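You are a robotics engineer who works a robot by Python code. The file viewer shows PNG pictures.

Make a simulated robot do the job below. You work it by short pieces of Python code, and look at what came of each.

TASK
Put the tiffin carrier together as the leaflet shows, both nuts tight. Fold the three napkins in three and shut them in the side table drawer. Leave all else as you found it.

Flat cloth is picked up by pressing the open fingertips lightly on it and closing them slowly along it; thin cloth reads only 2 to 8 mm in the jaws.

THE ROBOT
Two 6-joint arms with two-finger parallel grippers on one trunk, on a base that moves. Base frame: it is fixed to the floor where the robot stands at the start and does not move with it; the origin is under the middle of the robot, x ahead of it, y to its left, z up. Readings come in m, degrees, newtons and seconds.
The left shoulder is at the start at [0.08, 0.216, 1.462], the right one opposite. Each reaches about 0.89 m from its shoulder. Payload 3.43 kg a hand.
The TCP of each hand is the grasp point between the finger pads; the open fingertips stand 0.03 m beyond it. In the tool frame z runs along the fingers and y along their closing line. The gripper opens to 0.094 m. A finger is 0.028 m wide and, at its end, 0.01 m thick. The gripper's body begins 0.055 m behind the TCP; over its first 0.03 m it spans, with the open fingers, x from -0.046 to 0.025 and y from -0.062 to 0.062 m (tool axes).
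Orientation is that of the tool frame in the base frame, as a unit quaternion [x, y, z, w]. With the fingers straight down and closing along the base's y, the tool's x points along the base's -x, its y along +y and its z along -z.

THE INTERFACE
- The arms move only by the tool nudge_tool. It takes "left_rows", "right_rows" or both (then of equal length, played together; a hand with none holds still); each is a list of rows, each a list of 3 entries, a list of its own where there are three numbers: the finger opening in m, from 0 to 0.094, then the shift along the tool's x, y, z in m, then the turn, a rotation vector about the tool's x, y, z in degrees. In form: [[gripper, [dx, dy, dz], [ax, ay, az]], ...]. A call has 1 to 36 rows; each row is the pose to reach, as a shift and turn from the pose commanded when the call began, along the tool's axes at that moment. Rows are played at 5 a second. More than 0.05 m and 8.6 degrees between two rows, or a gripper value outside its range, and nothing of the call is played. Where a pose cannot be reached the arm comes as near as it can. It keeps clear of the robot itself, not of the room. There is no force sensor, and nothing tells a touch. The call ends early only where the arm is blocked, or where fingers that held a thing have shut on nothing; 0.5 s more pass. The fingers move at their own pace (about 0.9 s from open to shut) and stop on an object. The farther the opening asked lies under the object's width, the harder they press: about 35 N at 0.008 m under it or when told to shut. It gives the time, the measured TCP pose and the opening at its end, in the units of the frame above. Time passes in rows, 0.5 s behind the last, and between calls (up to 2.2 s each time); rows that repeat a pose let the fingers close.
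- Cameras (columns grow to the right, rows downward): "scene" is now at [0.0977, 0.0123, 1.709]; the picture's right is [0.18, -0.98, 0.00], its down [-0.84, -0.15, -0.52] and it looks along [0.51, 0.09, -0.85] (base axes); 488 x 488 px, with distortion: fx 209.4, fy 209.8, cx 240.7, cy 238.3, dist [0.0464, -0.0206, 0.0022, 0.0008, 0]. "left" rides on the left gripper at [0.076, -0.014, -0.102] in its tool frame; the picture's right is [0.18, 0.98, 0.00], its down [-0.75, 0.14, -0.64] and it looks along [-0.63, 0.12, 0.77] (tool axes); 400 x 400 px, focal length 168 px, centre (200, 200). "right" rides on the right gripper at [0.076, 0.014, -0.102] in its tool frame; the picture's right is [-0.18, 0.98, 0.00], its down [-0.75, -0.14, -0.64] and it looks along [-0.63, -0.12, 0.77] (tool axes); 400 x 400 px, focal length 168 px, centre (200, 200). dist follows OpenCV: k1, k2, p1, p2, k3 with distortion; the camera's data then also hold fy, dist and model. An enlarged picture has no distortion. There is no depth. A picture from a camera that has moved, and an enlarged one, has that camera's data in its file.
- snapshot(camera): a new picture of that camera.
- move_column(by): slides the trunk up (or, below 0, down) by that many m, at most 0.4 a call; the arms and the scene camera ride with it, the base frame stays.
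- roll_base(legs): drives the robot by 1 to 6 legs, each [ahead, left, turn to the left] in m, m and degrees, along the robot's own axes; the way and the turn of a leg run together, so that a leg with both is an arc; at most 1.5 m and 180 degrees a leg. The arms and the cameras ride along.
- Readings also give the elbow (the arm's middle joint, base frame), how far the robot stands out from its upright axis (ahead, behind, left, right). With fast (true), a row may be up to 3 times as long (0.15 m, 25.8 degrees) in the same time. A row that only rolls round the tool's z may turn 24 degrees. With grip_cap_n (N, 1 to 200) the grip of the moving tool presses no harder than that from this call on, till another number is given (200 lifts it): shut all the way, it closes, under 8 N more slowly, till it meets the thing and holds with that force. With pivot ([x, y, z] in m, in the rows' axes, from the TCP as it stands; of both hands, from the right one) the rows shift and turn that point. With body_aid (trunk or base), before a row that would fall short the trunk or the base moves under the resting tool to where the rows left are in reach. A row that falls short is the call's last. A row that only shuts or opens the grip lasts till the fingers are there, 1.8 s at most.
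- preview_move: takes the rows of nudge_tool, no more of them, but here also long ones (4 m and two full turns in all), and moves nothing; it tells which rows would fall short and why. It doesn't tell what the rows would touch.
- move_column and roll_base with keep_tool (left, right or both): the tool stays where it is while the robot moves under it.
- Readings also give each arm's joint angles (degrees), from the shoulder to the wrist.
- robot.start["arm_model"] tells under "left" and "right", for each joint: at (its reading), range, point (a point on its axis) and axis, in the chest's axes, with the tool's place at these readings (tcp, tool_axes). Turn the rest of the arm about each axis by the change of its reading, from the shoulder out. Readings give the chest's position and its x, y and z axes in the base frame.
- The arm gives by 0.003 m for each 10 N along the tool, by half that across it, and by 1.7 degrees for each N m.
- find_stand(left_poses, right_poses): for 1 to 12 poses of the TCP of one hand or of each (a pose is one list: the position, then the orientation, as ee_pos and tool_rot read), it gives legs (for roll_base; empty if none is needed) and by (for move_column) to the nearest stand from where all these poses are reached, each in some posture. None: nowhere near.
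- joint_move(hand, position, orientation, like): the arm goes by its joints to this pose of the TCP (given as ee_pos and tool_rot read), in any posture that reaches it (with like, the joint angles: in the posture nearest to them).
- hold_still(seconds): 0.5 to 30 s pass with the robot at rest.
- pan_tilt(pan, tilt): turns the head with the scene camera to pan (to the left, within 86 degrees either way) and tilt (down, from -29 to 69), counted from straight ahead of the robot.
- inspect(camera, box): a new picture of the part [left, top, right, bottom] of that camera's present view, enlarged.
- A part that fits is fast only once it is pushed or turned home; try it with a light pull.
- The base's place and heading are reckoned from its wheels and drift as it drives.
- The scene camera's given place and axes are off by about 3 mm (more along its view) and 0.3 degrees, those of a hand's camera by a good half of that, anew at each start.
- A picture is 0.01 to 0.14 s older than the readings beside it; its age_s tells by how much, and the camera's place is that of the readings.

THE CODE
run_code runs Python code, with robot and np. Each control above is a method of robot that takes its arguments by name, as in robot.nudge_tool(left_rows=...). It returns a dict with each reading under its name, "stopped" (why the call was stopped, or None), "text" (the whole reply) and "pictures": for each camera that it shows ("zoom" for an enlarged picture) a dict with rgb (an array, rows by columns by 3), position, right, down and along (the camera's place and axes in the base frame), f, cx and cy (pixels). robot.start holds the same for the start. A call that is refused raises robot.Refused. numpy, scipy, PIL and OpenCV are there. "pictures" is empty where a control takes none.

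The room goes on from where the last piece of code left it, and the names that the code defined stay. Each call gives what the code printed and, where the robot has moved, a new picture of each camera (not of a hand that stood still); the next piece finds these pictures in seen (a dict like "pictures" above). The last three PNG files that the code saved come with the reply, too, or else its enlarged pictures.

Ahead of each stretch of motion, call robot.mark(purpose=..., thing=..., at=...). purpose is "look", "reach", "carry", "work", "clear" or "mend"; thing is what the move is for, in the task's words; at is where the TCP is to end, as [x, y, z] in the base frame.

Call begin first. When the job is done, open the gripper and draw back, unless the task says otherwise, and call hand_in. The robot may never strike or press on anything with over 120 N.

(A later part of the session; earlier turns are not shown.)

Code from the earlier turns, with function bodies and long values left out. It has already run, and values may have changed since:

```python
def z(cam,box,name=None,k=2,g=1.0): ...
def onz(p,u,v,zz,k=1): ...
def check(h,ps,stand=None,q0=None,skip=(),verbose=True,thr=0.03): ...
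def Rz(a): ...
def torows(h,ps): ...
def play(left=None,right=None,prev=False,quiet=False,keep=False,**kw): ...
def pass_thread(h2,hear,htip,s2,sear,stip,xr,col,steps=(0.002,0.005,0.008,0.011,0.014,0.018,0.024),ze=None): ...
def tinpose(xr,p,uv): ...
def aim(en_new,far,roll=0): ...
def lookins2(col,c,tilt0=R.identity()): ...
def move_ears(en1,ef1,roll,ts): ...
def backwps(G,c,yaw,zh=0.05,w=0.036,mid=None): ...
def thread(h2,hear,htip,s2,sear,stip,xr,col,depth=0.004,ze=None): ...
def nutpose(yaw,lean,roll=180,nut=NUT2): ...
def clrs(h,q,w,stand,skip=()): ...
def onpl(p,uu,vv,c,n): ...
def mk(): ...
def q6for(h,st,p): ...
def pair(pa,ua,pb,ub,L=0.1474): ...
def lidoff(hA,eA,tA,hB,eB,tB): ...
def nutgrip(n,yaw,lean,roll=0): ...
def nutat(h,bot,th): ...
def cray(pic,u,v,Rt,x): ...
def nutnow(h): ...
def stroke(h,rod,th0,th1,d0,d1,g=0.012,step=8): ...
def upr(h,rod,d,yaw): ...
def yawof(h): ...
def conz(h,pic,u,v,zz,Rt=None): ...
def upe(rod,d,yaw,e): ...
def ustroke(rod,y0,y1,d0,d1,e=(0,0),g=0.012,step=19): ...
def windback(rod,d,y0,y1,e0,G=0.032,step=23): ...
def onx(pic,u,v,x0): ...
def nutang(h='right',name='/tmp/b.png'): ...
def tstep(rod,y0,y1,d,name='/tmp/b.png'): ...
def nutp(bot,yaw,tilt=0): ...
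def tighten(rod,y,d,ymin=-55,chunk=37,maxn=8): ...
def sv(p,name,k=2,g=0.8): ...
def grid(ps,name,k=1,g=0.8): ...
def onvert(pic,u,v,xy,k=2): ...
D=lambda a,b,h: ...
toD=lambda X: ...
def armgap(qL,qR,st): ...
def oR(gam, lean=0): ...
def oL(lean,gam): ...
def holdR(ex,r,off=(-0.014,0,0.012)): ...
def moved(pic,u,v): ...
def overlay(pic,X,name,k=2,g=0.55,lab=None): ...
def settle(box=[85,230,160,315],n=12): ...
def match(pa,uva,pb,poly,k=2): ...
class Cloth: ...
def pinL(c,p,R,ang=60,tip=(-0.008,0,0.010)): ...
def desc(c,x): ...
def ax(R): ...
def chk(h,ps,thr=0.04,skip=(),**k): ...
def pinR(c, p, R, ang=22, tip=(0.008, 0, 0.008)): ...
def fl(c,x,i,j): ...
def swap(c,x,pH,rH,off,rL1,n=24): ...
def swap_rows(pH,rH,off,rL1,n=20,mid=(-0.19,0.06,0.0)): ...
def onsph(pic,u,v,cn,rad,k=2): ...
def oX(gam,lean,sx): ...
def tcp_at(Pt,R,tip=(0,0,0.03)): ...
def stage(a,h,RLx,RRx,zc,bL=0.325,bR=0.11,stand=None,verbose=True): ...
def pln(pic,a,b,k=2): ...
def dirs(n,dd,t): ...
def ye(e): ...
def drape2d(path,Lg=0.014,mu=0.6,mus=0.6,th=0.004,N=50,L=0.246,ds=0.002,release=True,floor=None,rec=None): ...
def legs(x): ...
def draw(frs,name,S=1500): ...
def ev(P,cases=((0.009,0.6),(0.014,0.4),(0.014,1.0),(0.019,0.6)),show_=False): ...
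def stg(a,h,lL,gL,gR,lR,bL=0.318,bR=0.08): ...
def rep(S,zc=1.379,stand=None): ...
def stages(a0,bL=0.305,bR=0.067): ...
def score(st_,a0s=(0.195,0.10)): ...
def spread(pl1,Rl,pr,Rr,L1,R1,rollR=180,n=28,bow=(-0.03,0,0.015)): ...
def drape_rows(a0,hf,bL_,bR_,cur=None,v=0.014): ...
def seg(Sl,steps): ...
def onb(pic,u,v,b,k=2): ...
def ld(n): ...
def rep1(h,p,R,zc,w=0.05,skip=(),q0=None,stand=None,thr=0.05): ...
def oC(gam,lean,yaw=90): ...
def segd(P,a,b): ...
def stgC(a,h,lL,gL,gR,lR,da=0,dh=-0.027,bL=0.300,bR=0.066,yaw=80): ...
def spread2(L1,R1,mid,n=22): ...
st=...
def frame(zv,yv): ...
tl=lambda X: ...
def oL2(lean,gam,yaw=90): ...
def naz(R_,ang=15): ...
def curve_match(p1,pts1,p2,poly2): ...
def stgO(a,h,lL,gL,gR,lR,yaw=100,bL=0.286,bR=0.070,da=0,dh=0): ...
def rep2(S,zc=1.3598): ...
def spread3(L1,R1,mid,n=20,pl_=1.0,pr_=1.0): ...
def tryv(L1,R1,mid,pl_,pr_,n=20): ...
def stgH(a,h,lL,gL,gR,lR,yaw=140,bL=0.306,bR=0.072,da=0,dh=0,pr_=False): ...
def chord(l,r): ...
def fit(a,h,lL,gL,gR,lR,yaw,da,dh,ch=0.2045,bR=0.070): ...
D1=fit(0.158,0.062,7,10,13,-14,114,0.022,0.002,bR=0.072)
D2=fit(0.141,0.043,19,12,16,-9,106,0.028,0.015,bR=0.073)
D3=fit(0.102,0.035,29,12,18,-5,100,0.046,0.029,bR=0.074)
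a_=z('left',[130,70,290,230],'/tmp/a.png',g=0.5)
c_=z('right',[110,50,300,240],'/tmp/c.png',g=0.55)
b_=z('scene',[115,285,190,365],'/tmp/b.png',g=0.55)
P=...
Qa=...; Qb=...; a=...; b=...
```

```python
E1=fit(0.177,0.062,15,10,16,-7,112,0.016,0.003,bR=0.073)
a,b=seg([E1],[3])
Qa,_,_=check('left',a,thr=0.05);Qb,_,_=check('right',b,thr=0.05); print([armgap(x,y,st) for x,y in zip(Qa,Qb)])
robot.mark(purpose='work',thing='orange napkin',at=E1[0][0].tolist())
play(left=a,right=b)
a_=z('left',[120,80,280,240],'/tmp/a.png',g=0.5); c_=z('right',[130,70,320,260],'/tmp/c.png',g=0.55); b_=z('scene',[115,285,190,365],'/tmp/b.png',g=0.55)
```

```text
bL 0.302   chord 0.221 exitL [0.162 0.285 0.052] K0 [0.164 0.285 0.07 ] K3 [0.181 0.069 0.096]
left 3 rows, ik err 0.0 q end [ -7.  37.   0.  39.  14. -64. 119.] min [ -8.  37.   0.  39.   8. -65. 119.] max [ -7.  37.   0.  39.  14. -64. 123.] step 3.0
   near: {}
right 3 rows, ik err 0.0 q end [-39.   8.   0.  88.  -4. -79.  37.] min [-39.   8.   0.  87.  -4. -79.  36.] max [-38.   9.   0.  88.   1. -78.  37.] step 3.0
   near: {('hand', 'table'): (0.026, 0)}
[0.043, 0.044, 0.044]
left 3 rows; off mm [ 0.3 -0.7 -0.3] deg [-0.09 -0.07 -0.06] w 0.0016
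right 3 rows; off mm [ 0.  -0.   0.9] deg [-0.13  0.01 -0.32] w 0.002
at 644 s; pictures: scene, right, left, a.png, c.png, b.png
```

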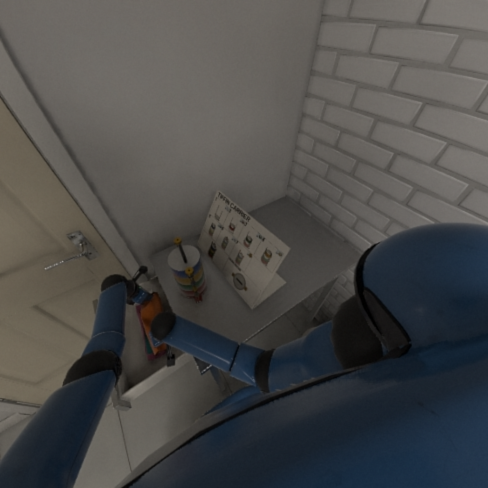

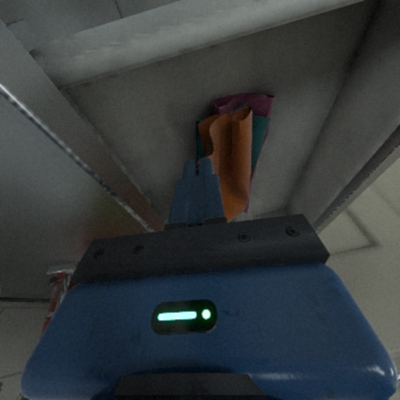

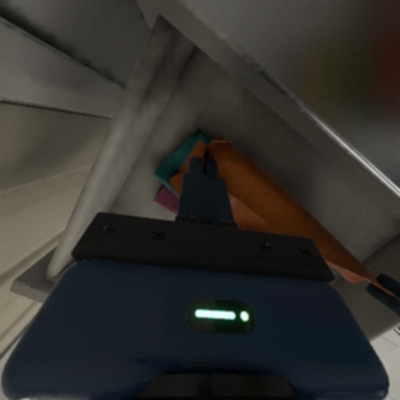

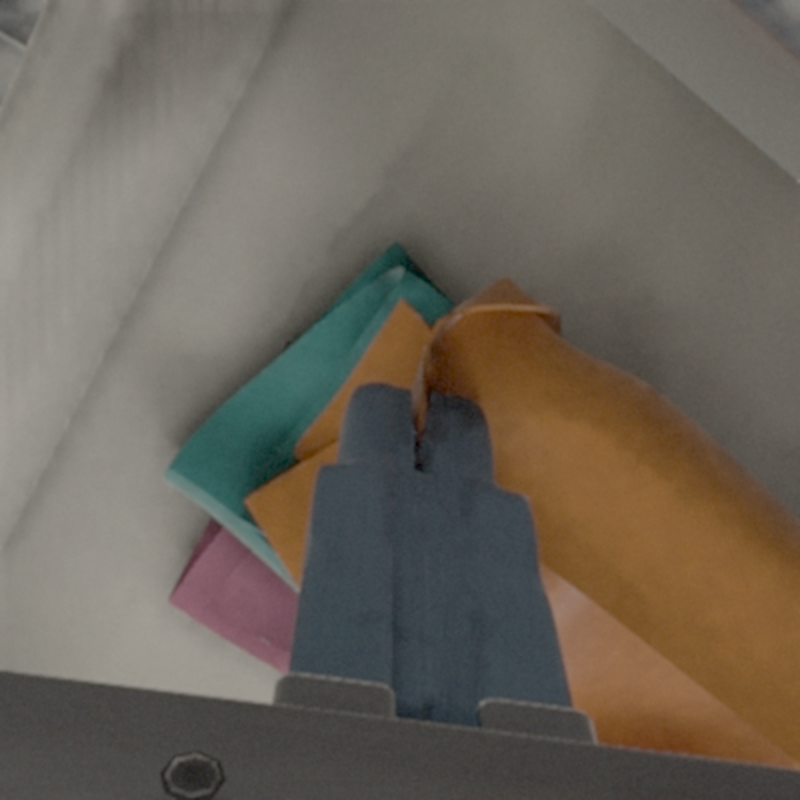

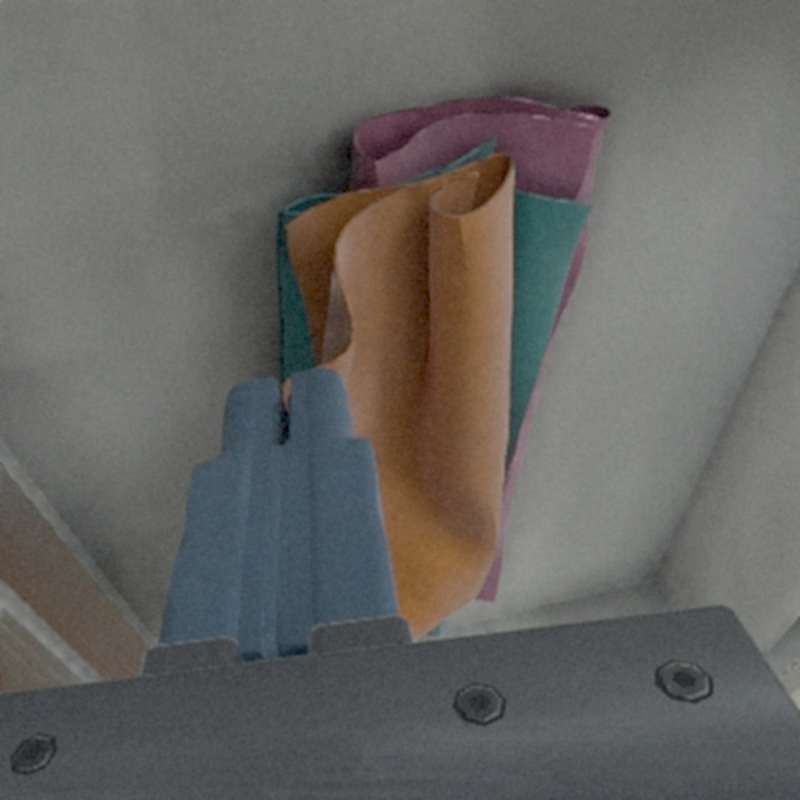

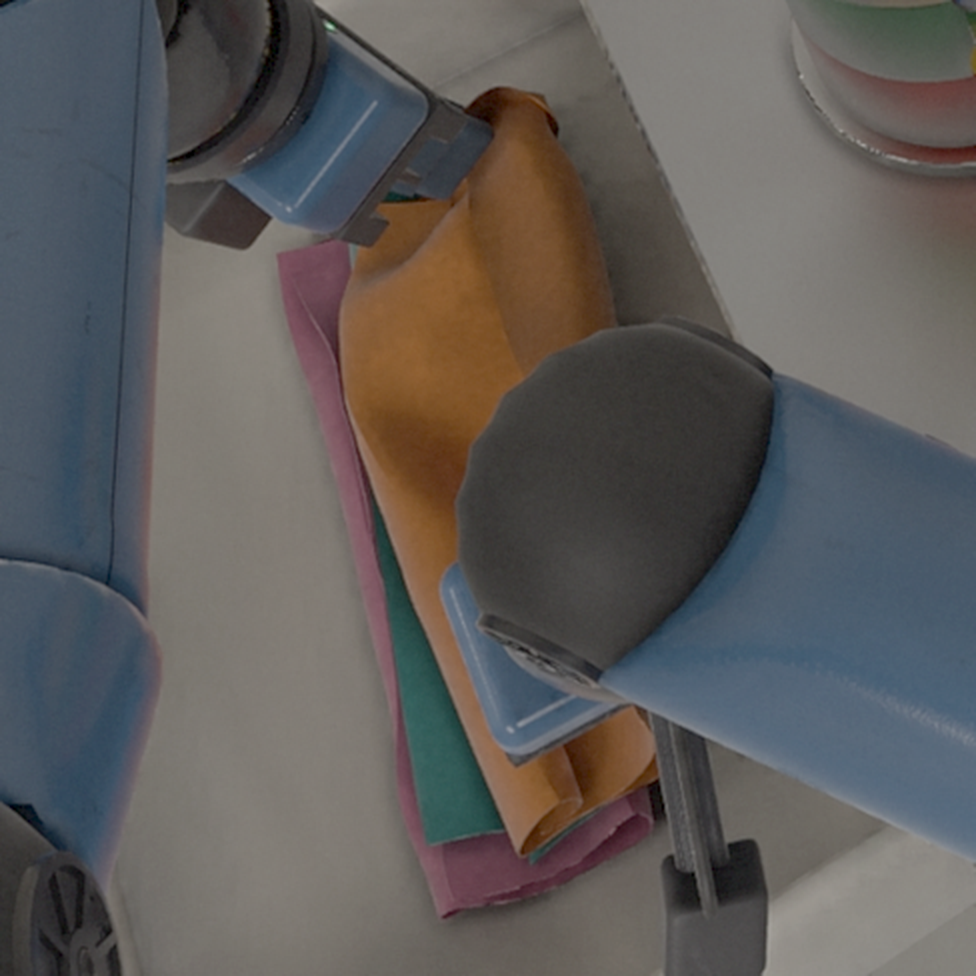

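```python
c_=z('right',[185,85,275,175],'/tmp/c.png',g=0.5); b_=z('scene',[140,330,180,370],'/tmp/b.png',g=0.5)
```

```text
at 644 s; pictures: c.png, b.png
```

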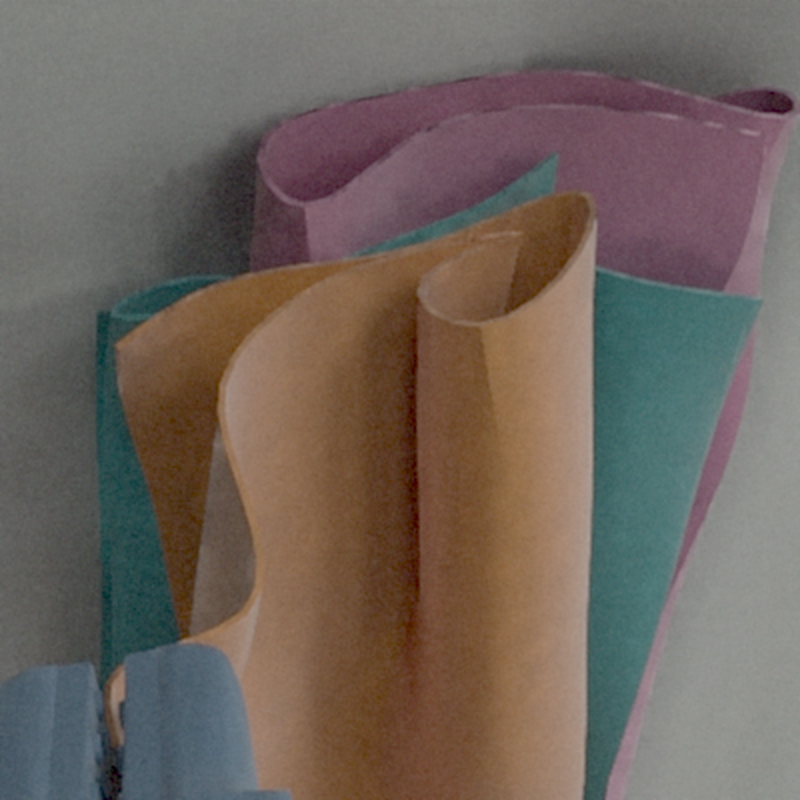

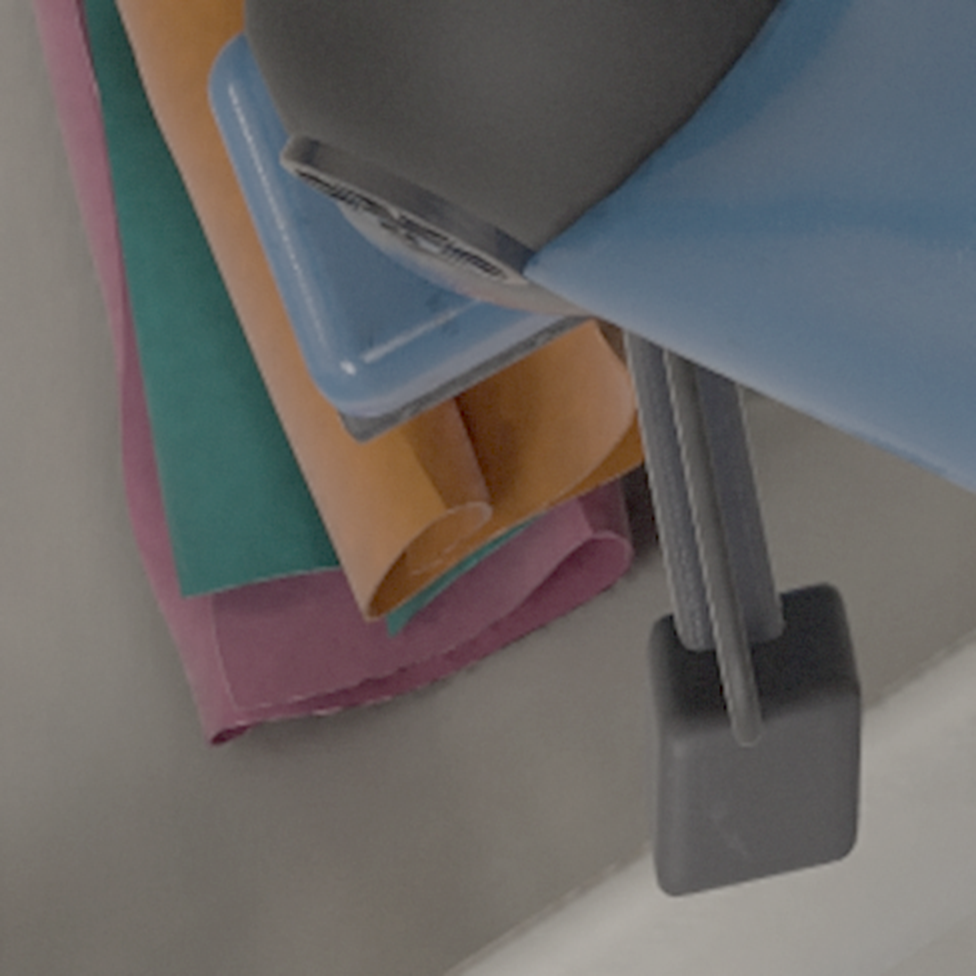

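```python
B0=fit(0.152,0.122,4,7,14,-17,112,0.016,0.006)
B1=fit(0.128,0.163,-3,4,13,-23,114,0.000,0.006)
B2=fit(0.111,0.171,-5,4,13,-23,115,-0.020,0.001)
B3=fit(0.092,0.122,0,4,13,-18,114,-0.034,-0.006)
a,b=seg([B0,B1,B2,B3],[4,3,2,5]); print([chord(l,r) for l,r in zip(a,b)])
Qa,_,_=check('left',a,thr=0.05);Qb,_,_=check('right',b,thr=0.05); print([armgap(x,y,st) for x,y in zip(Qa,Qb)])
r=robot.preview_move(left_rows=torows('left',a),right_rows=torows('right',b)); print(r['text'])
if 'every row is in reach' in r['text']:
    robot.mark(purpose='mend',thing='orange napkin',at=B3[0][0].tolist())
    play(left=a,right=b)
    a_=z('left',[180,0,400,220],'/tmp/a.png',g=0.55); c_=z('right',[60,40,250,230],'/tmp/c.png',g=0.55); b_=z('scene',[100,280,190,370],'/tmp/b.png',g=0.6)
```

```text
bL 0.302   chord 0.222 exitL [0.135 0.285 0.122] K0 [0.14  0.286 0.14 ] K3 [0.162 0.068 0.155]
bL 0.301   chord 0.222 exitL [0.095 0.283 0.168] K0 [0.102 0.285 0.185] K3 [0.141 0.068 0.195]
bL 0.296   chord 0.221 exitL [0.058 0.277 0.172] K0 [0.066 0.279 0.188] K3 [0.124 0.068 0.203]
bL 0.288   chord 0.22 exitL [0.025 0.27  0.113] K0 [0.032 0.272 0.13 ] K3 [0.102 0.068 0.155]
[0.2041, 0.2042, 0.2043, 0.2045, 0.2043, 0.2043, 0.2046, 0.2043, 0.2046, 0.2045, 0.2044, 0.2044, 0.2045, 0.2045]
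left 14 rows, ik err 0.0 q end [  1.  33.   0.  58.  -0. -88. 116.] min [ -8.  33.   0.  44.  -6. -97. 116.] max [  1.  38.   0.  65.  11. -69. 124.] step 5.0
   near: {('hand', 'dfront'): (0.029, 13)}
right 14 rows, ik err 0.0 q end [-43.  14.   0.  90.   5. -82.  41.] min [-43.   8.   0.  90.  -1. -88.  36.] max [-36.  14.   0. 102.  11. -81.  41.] step 3.0
   near: {('hand', 'table'): (0.043, 0)}
[0.044, 0.045, 0.047, 0.044, 0.039, 0.035, 0.031, 0.029, 0.028, 0.03, 0.033, 0.035, 0.038, 0.042]
every row is in reach
left 14 rows; off mm [-0.6 -0.  -0.4] deg [-0.17 -0.01  0.12] w 0.0016
right 14 rows; off mm [ 0.2 -0.6 -0.5] deg [0.13 0.2  0.21] w 0.002
at 647 s; pictures: scene, right, left, a.png, c.png, b.png
```

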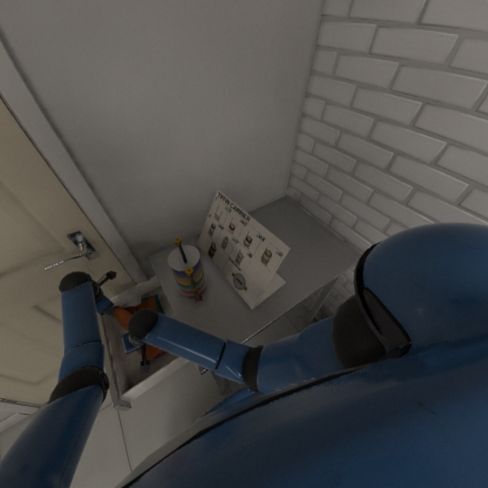

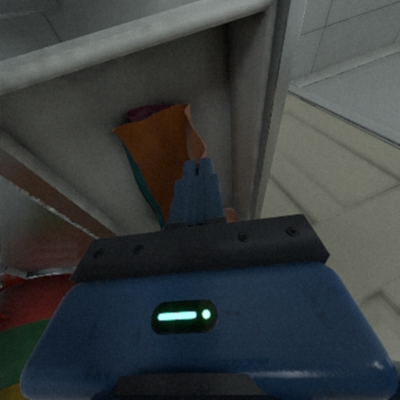

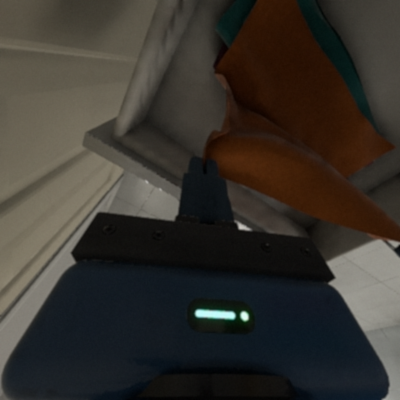

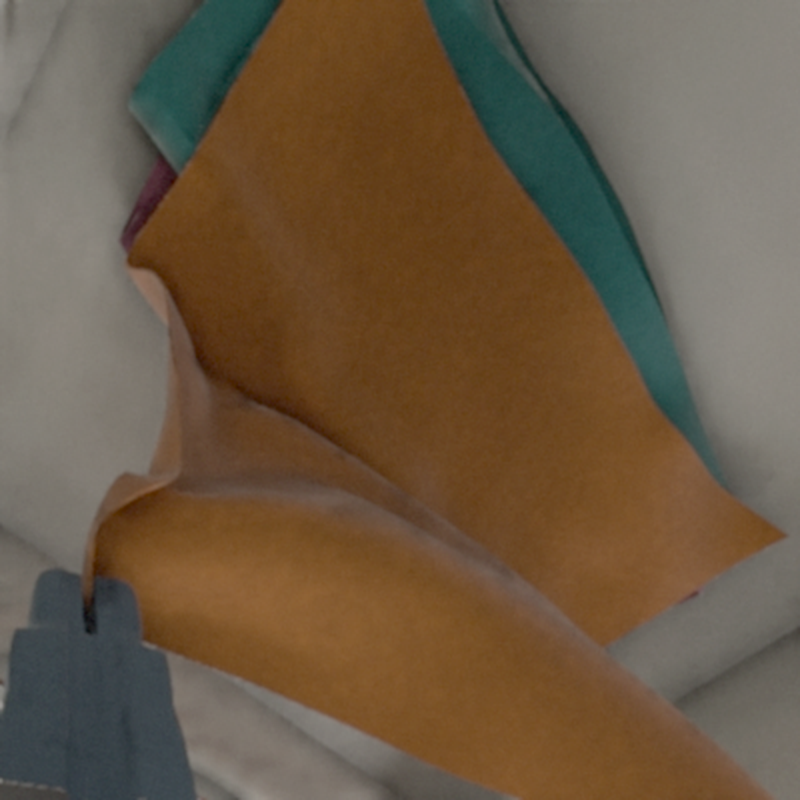

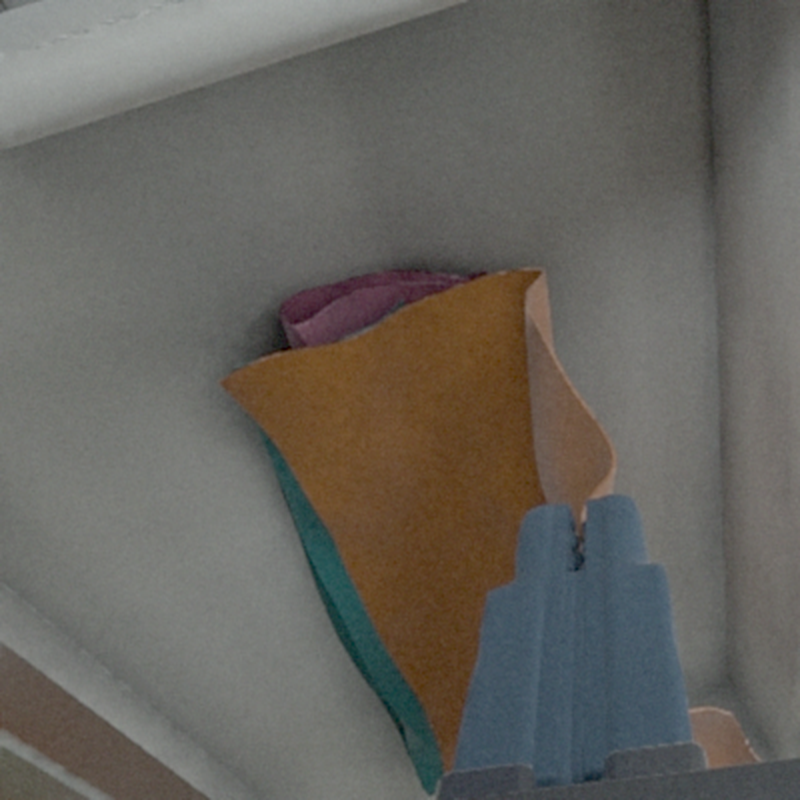

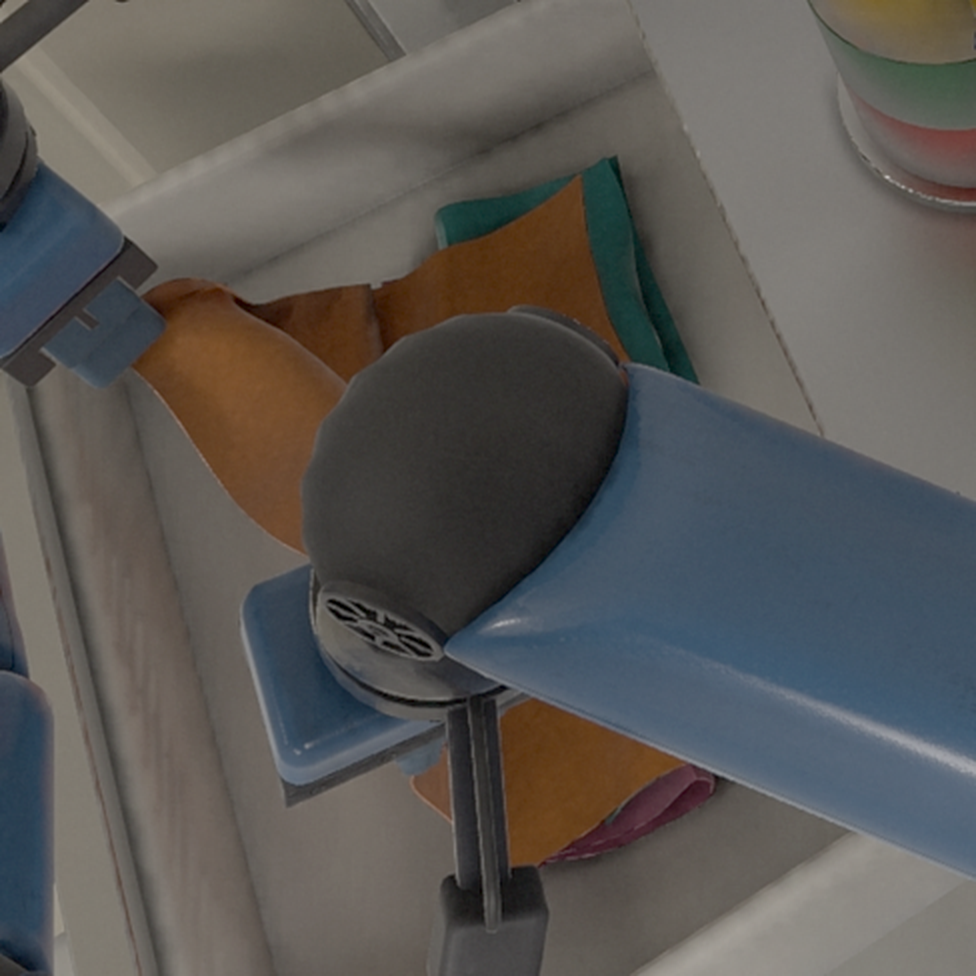

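```python
for hh in (0.02,0.03): print(hh,'near',[toD(onz(c_,u,v,0.7+hh,2)).round(3) for u,v in [(220,382),(545,269)]],'far',toD(onz(a_,127,263,0.7+hh,2)).round(3),toD(onz(b_,581,174,0.7+hh,2)).round(3))
C1=fit(0.098,0.111,0,6,13,-20,118,0.003,-0.007)
C2=fit(0.134,0.087,2,8,13,-18,118,0.011,-0.004,bR=0.072)
a,b=seg([C1,C2],[4,4]); print([chord(l,r) for l,r in zip(a,b)])
robot.mark(purpose='work',thing='orange napkin',at=C2[0][0].tolist())
play(left=a,right=b)
a_=z('left',[150,60,290,200],'/tmp/a.png',g=0.5); c_=z('right',[100,40,290,230],'/tmp/c.png',g=0.55); b_=z('scene',[115,285,190,365],'/tmp/b.png',g=0.55)
```

```text
0.02 near [array([0.172, 0.069, 0.02 ]), array([0.068, 0.07 , 0.02 ])] far [0.098 0.306 0.02 ] [0.189 0.314 0.02 ]
0.03 near [array([0.17 , 0.065, 0.03 ]), array([0.071, 0.066, 0.03 ])] far [0.098 0.306 0.03 ] [0.19  0.307 0.03 ]
bL 0.302   chord 0.221 exitL [0.07  0.282 0.1  ] K0 [0.076 0.283 0.117] K3 [0.109 0.068 0.143]
bL 0.306   chord 0.221 exitL [0.114 0.285 0.077] K0 [0.119 0.286 0.095] K3 [0.144 0.07  0.12 ]
[0.2044, 0.204, 0.204, 0.2046, 0.2045, 0.2045, 0.2045, 0.2045]
left 8 rows; off mm [-0.5 -0.5  0.2] deg [ 0.22 -0.03  0.  ] w 0.0016
right 8 rows; off mm [ 0.1  0.5 -0. ] deg [-0.14 -0.36 -0.05] w 0.002
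at 650 s; pictures: scene, right, left, a.png, c.png, b.png
```

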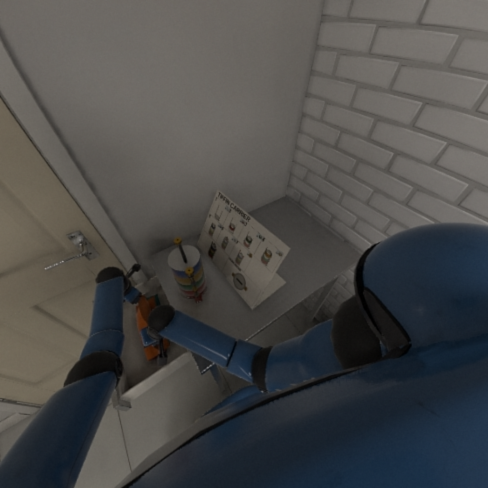

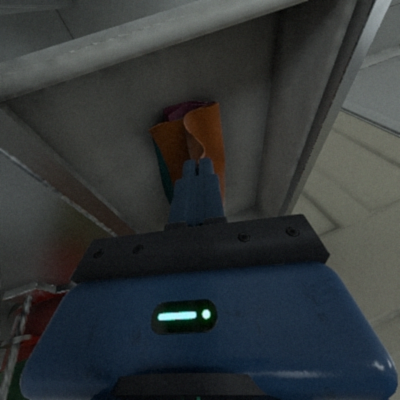

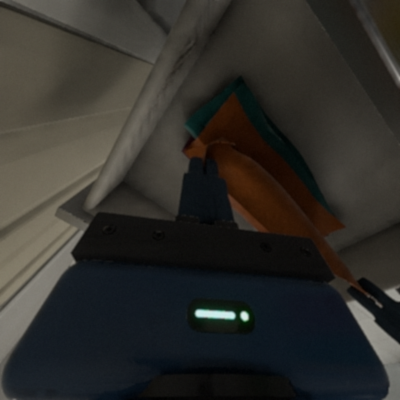

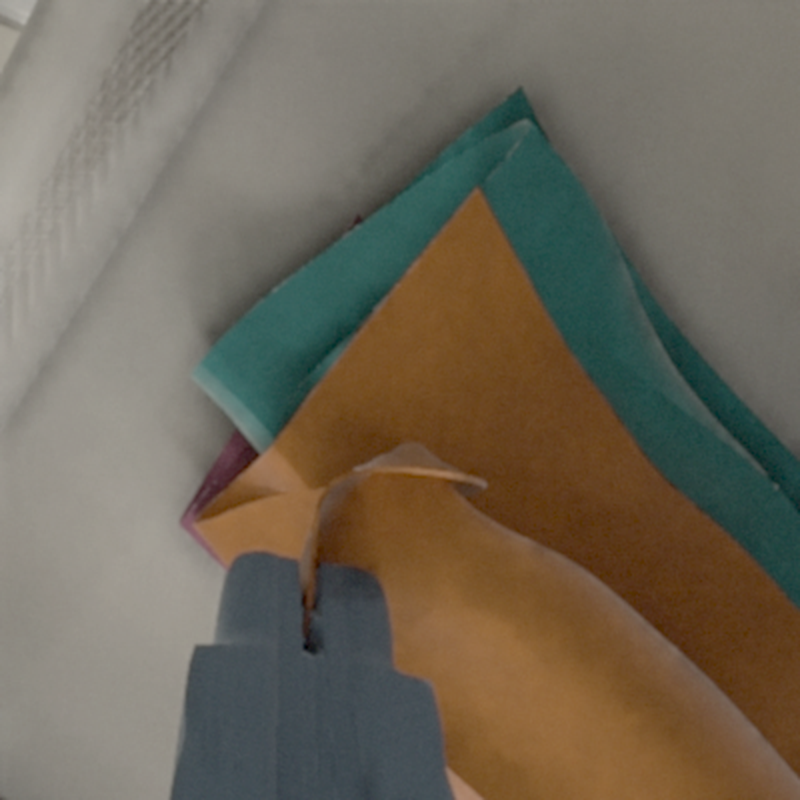

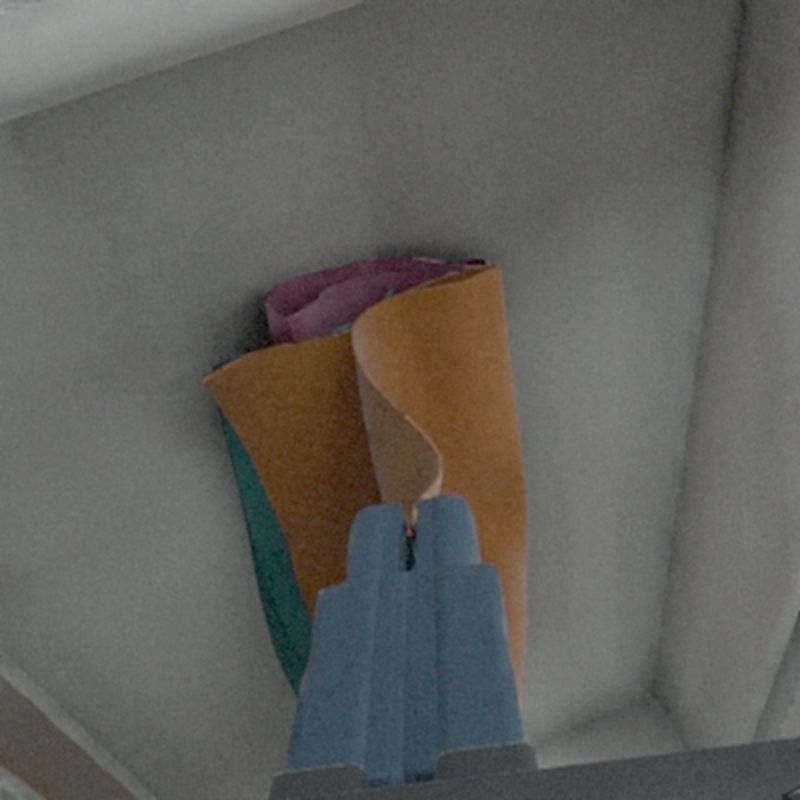

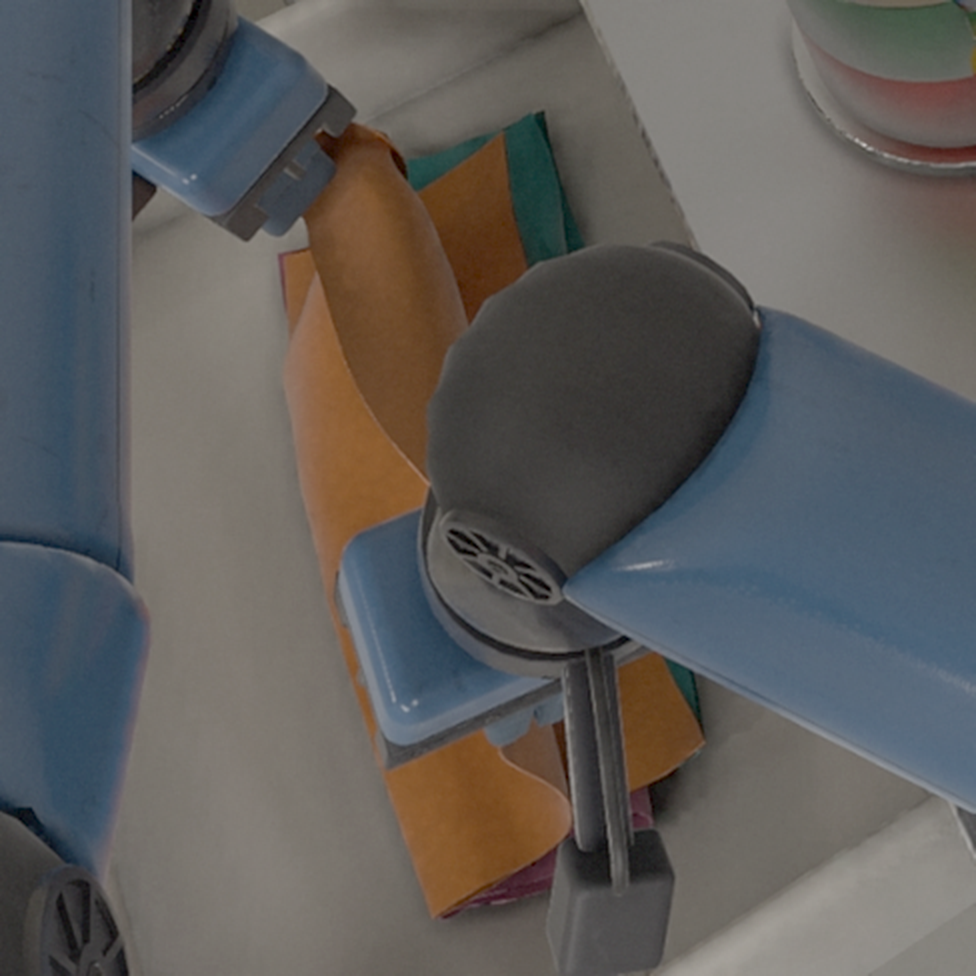

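```python
c_=z('right',[150,85,240,175],'/tmp/c.png',g=0.5); b_=z('scene',[135,330,180,370],'/tmp/b.png',g=0.5); a_=z('left',[170,115,240,185],'/tmp/a.png',g=0.5)
```

```text
at 650 s; pictures: c.png, b.png, a.png
```

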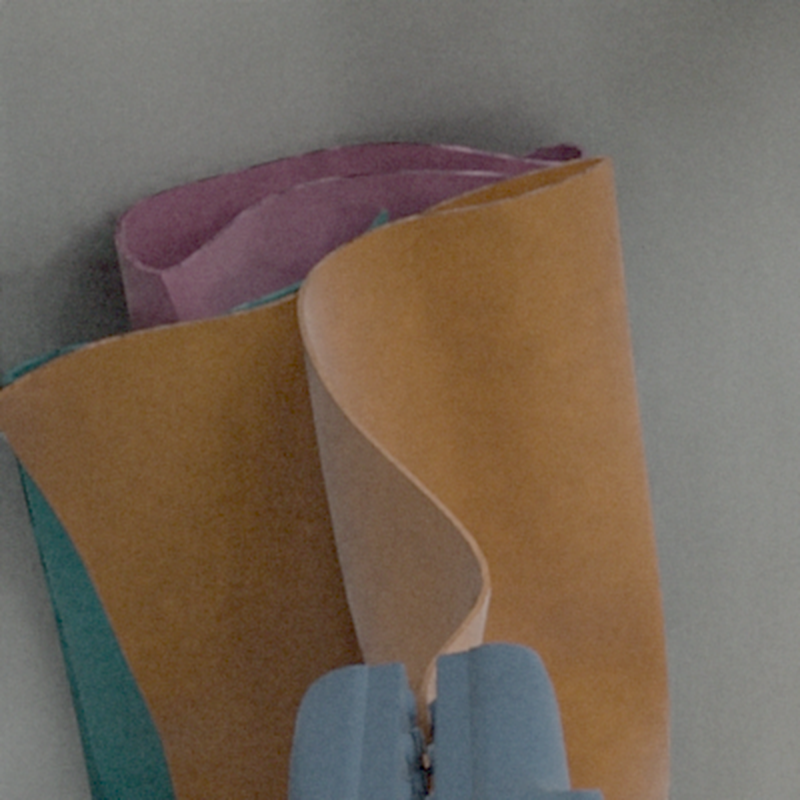

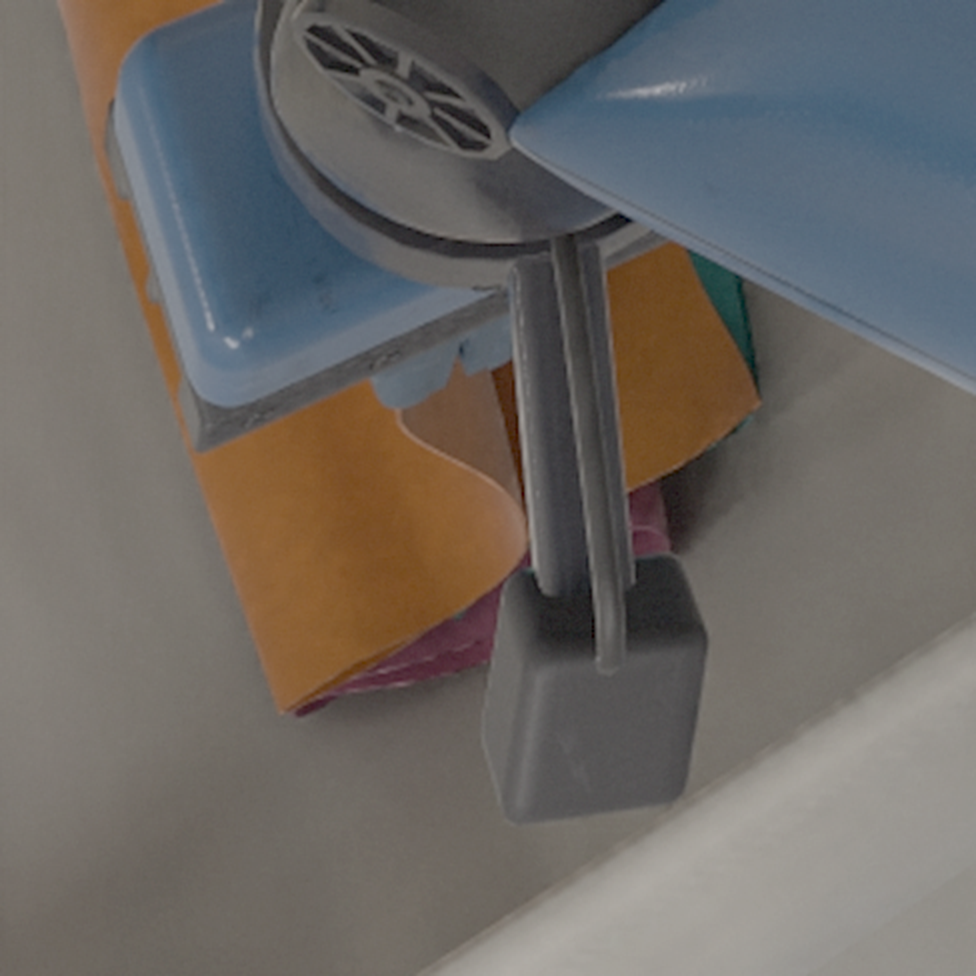

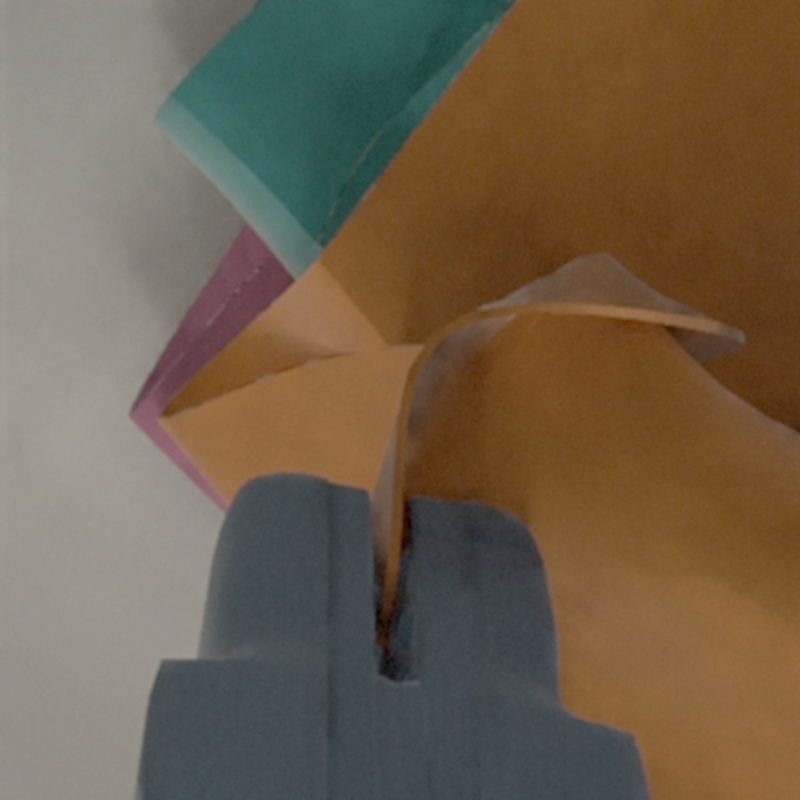

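```python
F1=fit(0.136,0.056,12,10,14,-13,112,0.016,0.005,bR=0.073)
a,b=seg([F1],[4]); print([chord(l,r) for l,r in zip(a,b)])
Qa,_,_=check('left',a,thr=0.04);Qb,_,_=check('right',b,thr=0.04); print([armgap(x,y,st) for x,y in zip(Qa,Qb)])
robot.mark(purpose='work',thing='orange napkin',at=F1[0][0].tolist())
play(left=a,right=b)
a_=z('left',[130,70,290,230],'/tmp/a.png',g=0.5); c_=z('right',[110,70,280,240],'/tmp/c.png',g=0.55); b_=z('scene',[115,285,190,365],'/tmp/b.png',g=0.55)
```

```text
bL 0.304   chord 0.222 exitL [0.12  0.287 0.05 ] K0 [0.123 0.287 0.068] K3 [0.143 0.071 0.089]
[0.204, 0.2041, 0.2043, 0.2046]
left 4 rows, ik err 0.0 q end [ -4.  36.   0.  40.  12. -65. 116.] min [ -6.  36.   0.  40.   3. -72. 116.] max [ -4.  36.   0.  45.  12. -65. 126.] step 3.0
   near: {}
right 4 rows, ik err 0.0 q end [-40.  11.   0.  83.   2. -75.  38.] min [-40.  10.   0.  83.   2. -78.  37.] max [-39.  11.   0.  88.   6. -75.  38.] step 2.0
   near: {('hand', 'table'): (0.038, 3)}
[0.043, 0.044, 0.046, 0.047]
left 4 rows; off mm [0.5 0.3 0.8] deg [0.08 0.12 0.26] w 0.0016
right 4 rows; off mm [-0.3 -0.1  0.4] deg [0.18 0.45 0.33] w 0.002
at 651 s; pictures: scene, right, left, a.png, c.png, b.png
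```

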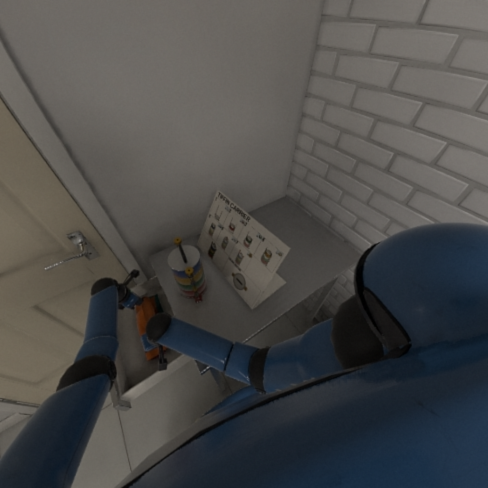

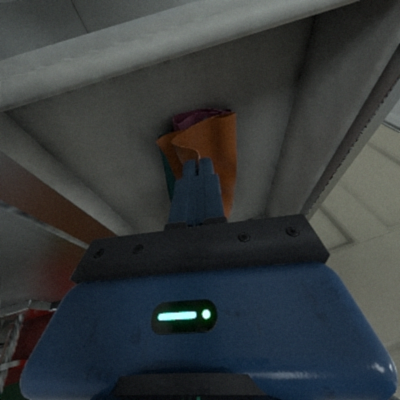

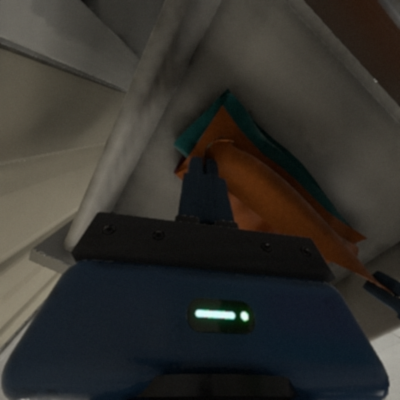

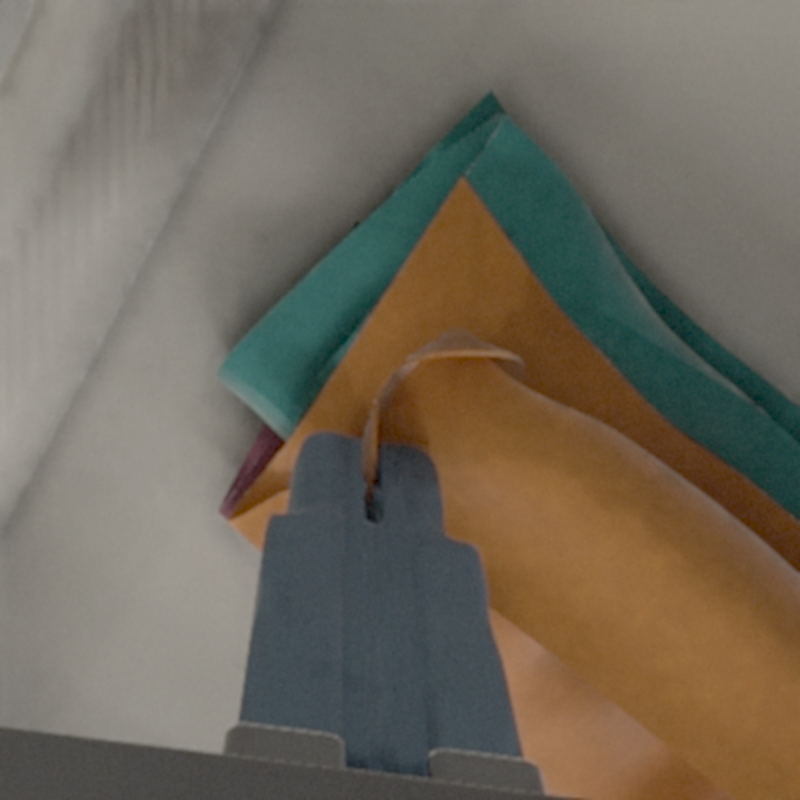

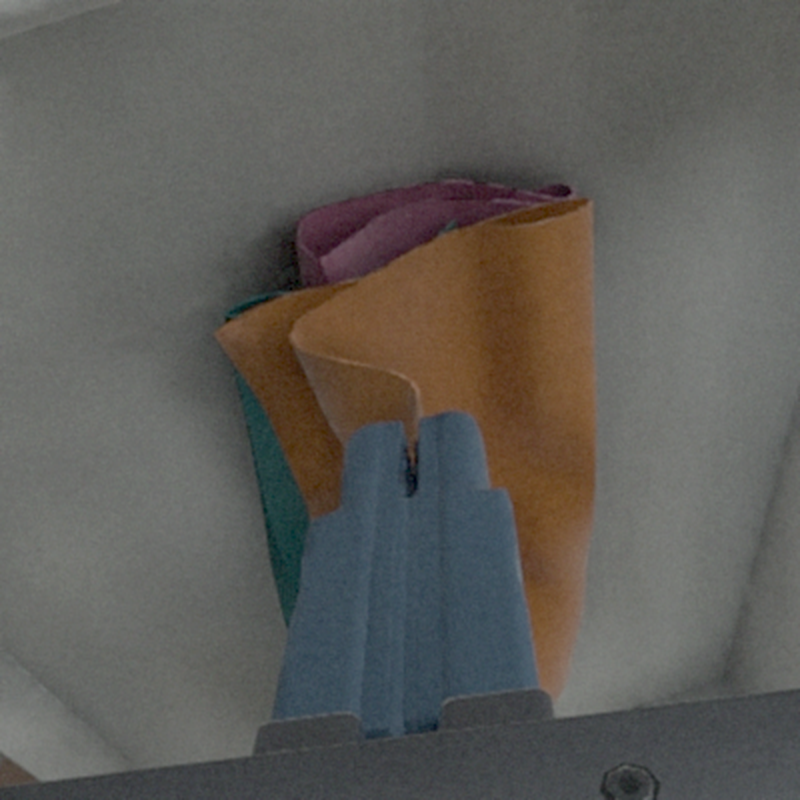

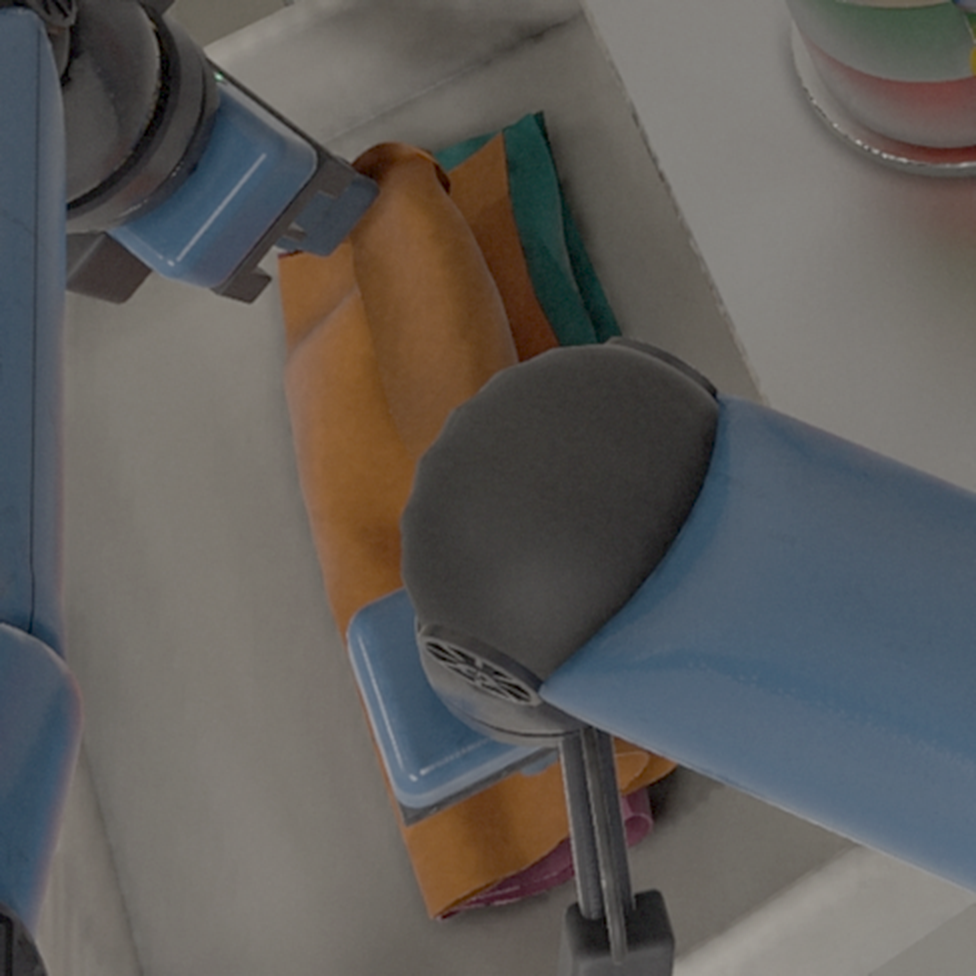

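```python
G1=fit(0.126,0.040,20,11,15,-10,106,0.024,0.018,bR=0.073)
G2=fit(0.106,0.032,26,12,16,-7,101,0.033,0.026,bR=0.073)
a,b=seg([G1,G2],[2,3]); print([chord(l,r) for l,r in zip(a,b)])
Qa,_,_=check('left',a,thr=0.045);Qb,_,_=check('right',b,thr=0.045); print([armgap(x,y,st) for x,y in zip(Qa,Qb)])
for nm,(p,R_,_) in (('L',a[-1]),('R',b[-1])): print(nm,[toD(p+R_.apply([dx,dy,0.03])).round(3) for dx in(-0.014,0.014) for dy in (-0.011,0.011)])
r=robot.preview_move(left_rows=torows('left',a),right_rows=torows('right',b)); print(r['text'])
```

```text
bL 0.302   chord 0.222 exitL [0.119 0.289 0.042] K0 [0.119 0.288 0.06 ] K3 [0.131 0.07  0.074]
bL 0.3   chord 0.222 exitL [0.108 0.29  0.039] K0 [0.107 0.287 0.057] K3 [0.11  0.069 0.066]
[0.2046, 0.2046, 0.2045, 0.2045, 0.2045]
left 5 rows, ik err 0.0 q end [  3.  36.   0.  34.  29. -61.  92.] min [ -2.  36.   0.  34.  16. -64.  92.] max [  3.  36.   0.  40.  29. -61. 110.] step 7.0
   near: {('hand', 'dfront'): (0.029, 4)}
right 5 rows, ik err 0.0 q end [-47.  16.   0.  72.  -6. -72.  45.] min [-47.  12.   0.  72.  -6. -74.  39.] max [-42.  16.   0.  81.   0. -72.  45.] step 3.0
   near: {('hand', 'table'): (0.043, 0)}
[0.048, 0.048, 0.044, 0.041, 0.038]
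L [array([0.102, 0.299, 0.039]), array([0.107, 0.278, 0.037]), array([0.126, 0.305, 0.052]), array([0.131, 0.283, 0.05 ])]
R [array([0.119, 0.093, 0.052]), array([0.097, 0.093, 0.055]), array([0.118, 0.066, 0.045]), array([0.096, 0.066, 0.047])]
every row is in reach
at 651 s; pictures: scene
```

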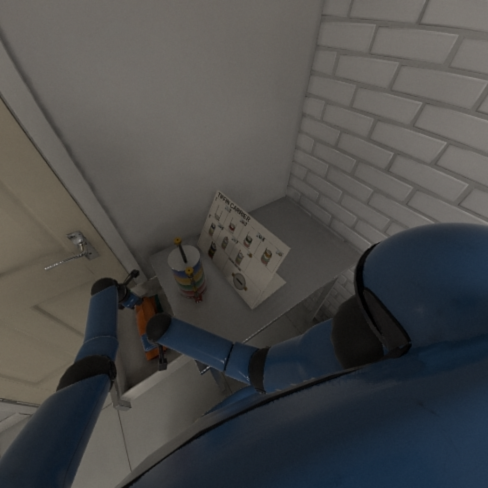

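```python
G1=fit(0.126,0.040,20,11,15,-10,106,0.024,0.021,bR=0.073)
G2=fit(0.106,0.032,25,12,16,-7,101,0.033,0.029,bR=0.073)
a,b=seg([G1,G2],[2,3])
robot.mark(purpose='work',thing='orange napkin',at=G2[0][0].tolist())
play(left=a,right=b)
a_=z('left',[130,60,330,260],'/tmp/a.png',g=0.5); c_=z('right',[90,70,270,250],'/tmp/c.png',g=0.55); b_=z('scene',[115,285,190,365],'/tmp/b.png',g=0.55)
```

```text
bL 0.303   chord 0.222 exitL [0.119 0.29  0.045] K0 [0.119 0.288 0.063] K3 [0.131 0.07  0.074]
bL 0.3   chord 0.222 exitL [0.108 0.29  0.042] K0 [0.107 0.288 0.061] K3 [0.11  0.069 0.066]
left 5 rows; off mm [ 0.5  0.6 -0.5] deg [-0.2  -0.22 -0.23] w 0.0016
right 5 rows; off mm [ 0.5 -0.1 -0.3] deg [-0.13 -0.3  -0.44] w 0.002
at 653 s; pictures: scene, right, left, a.png, c.png, b.png
```

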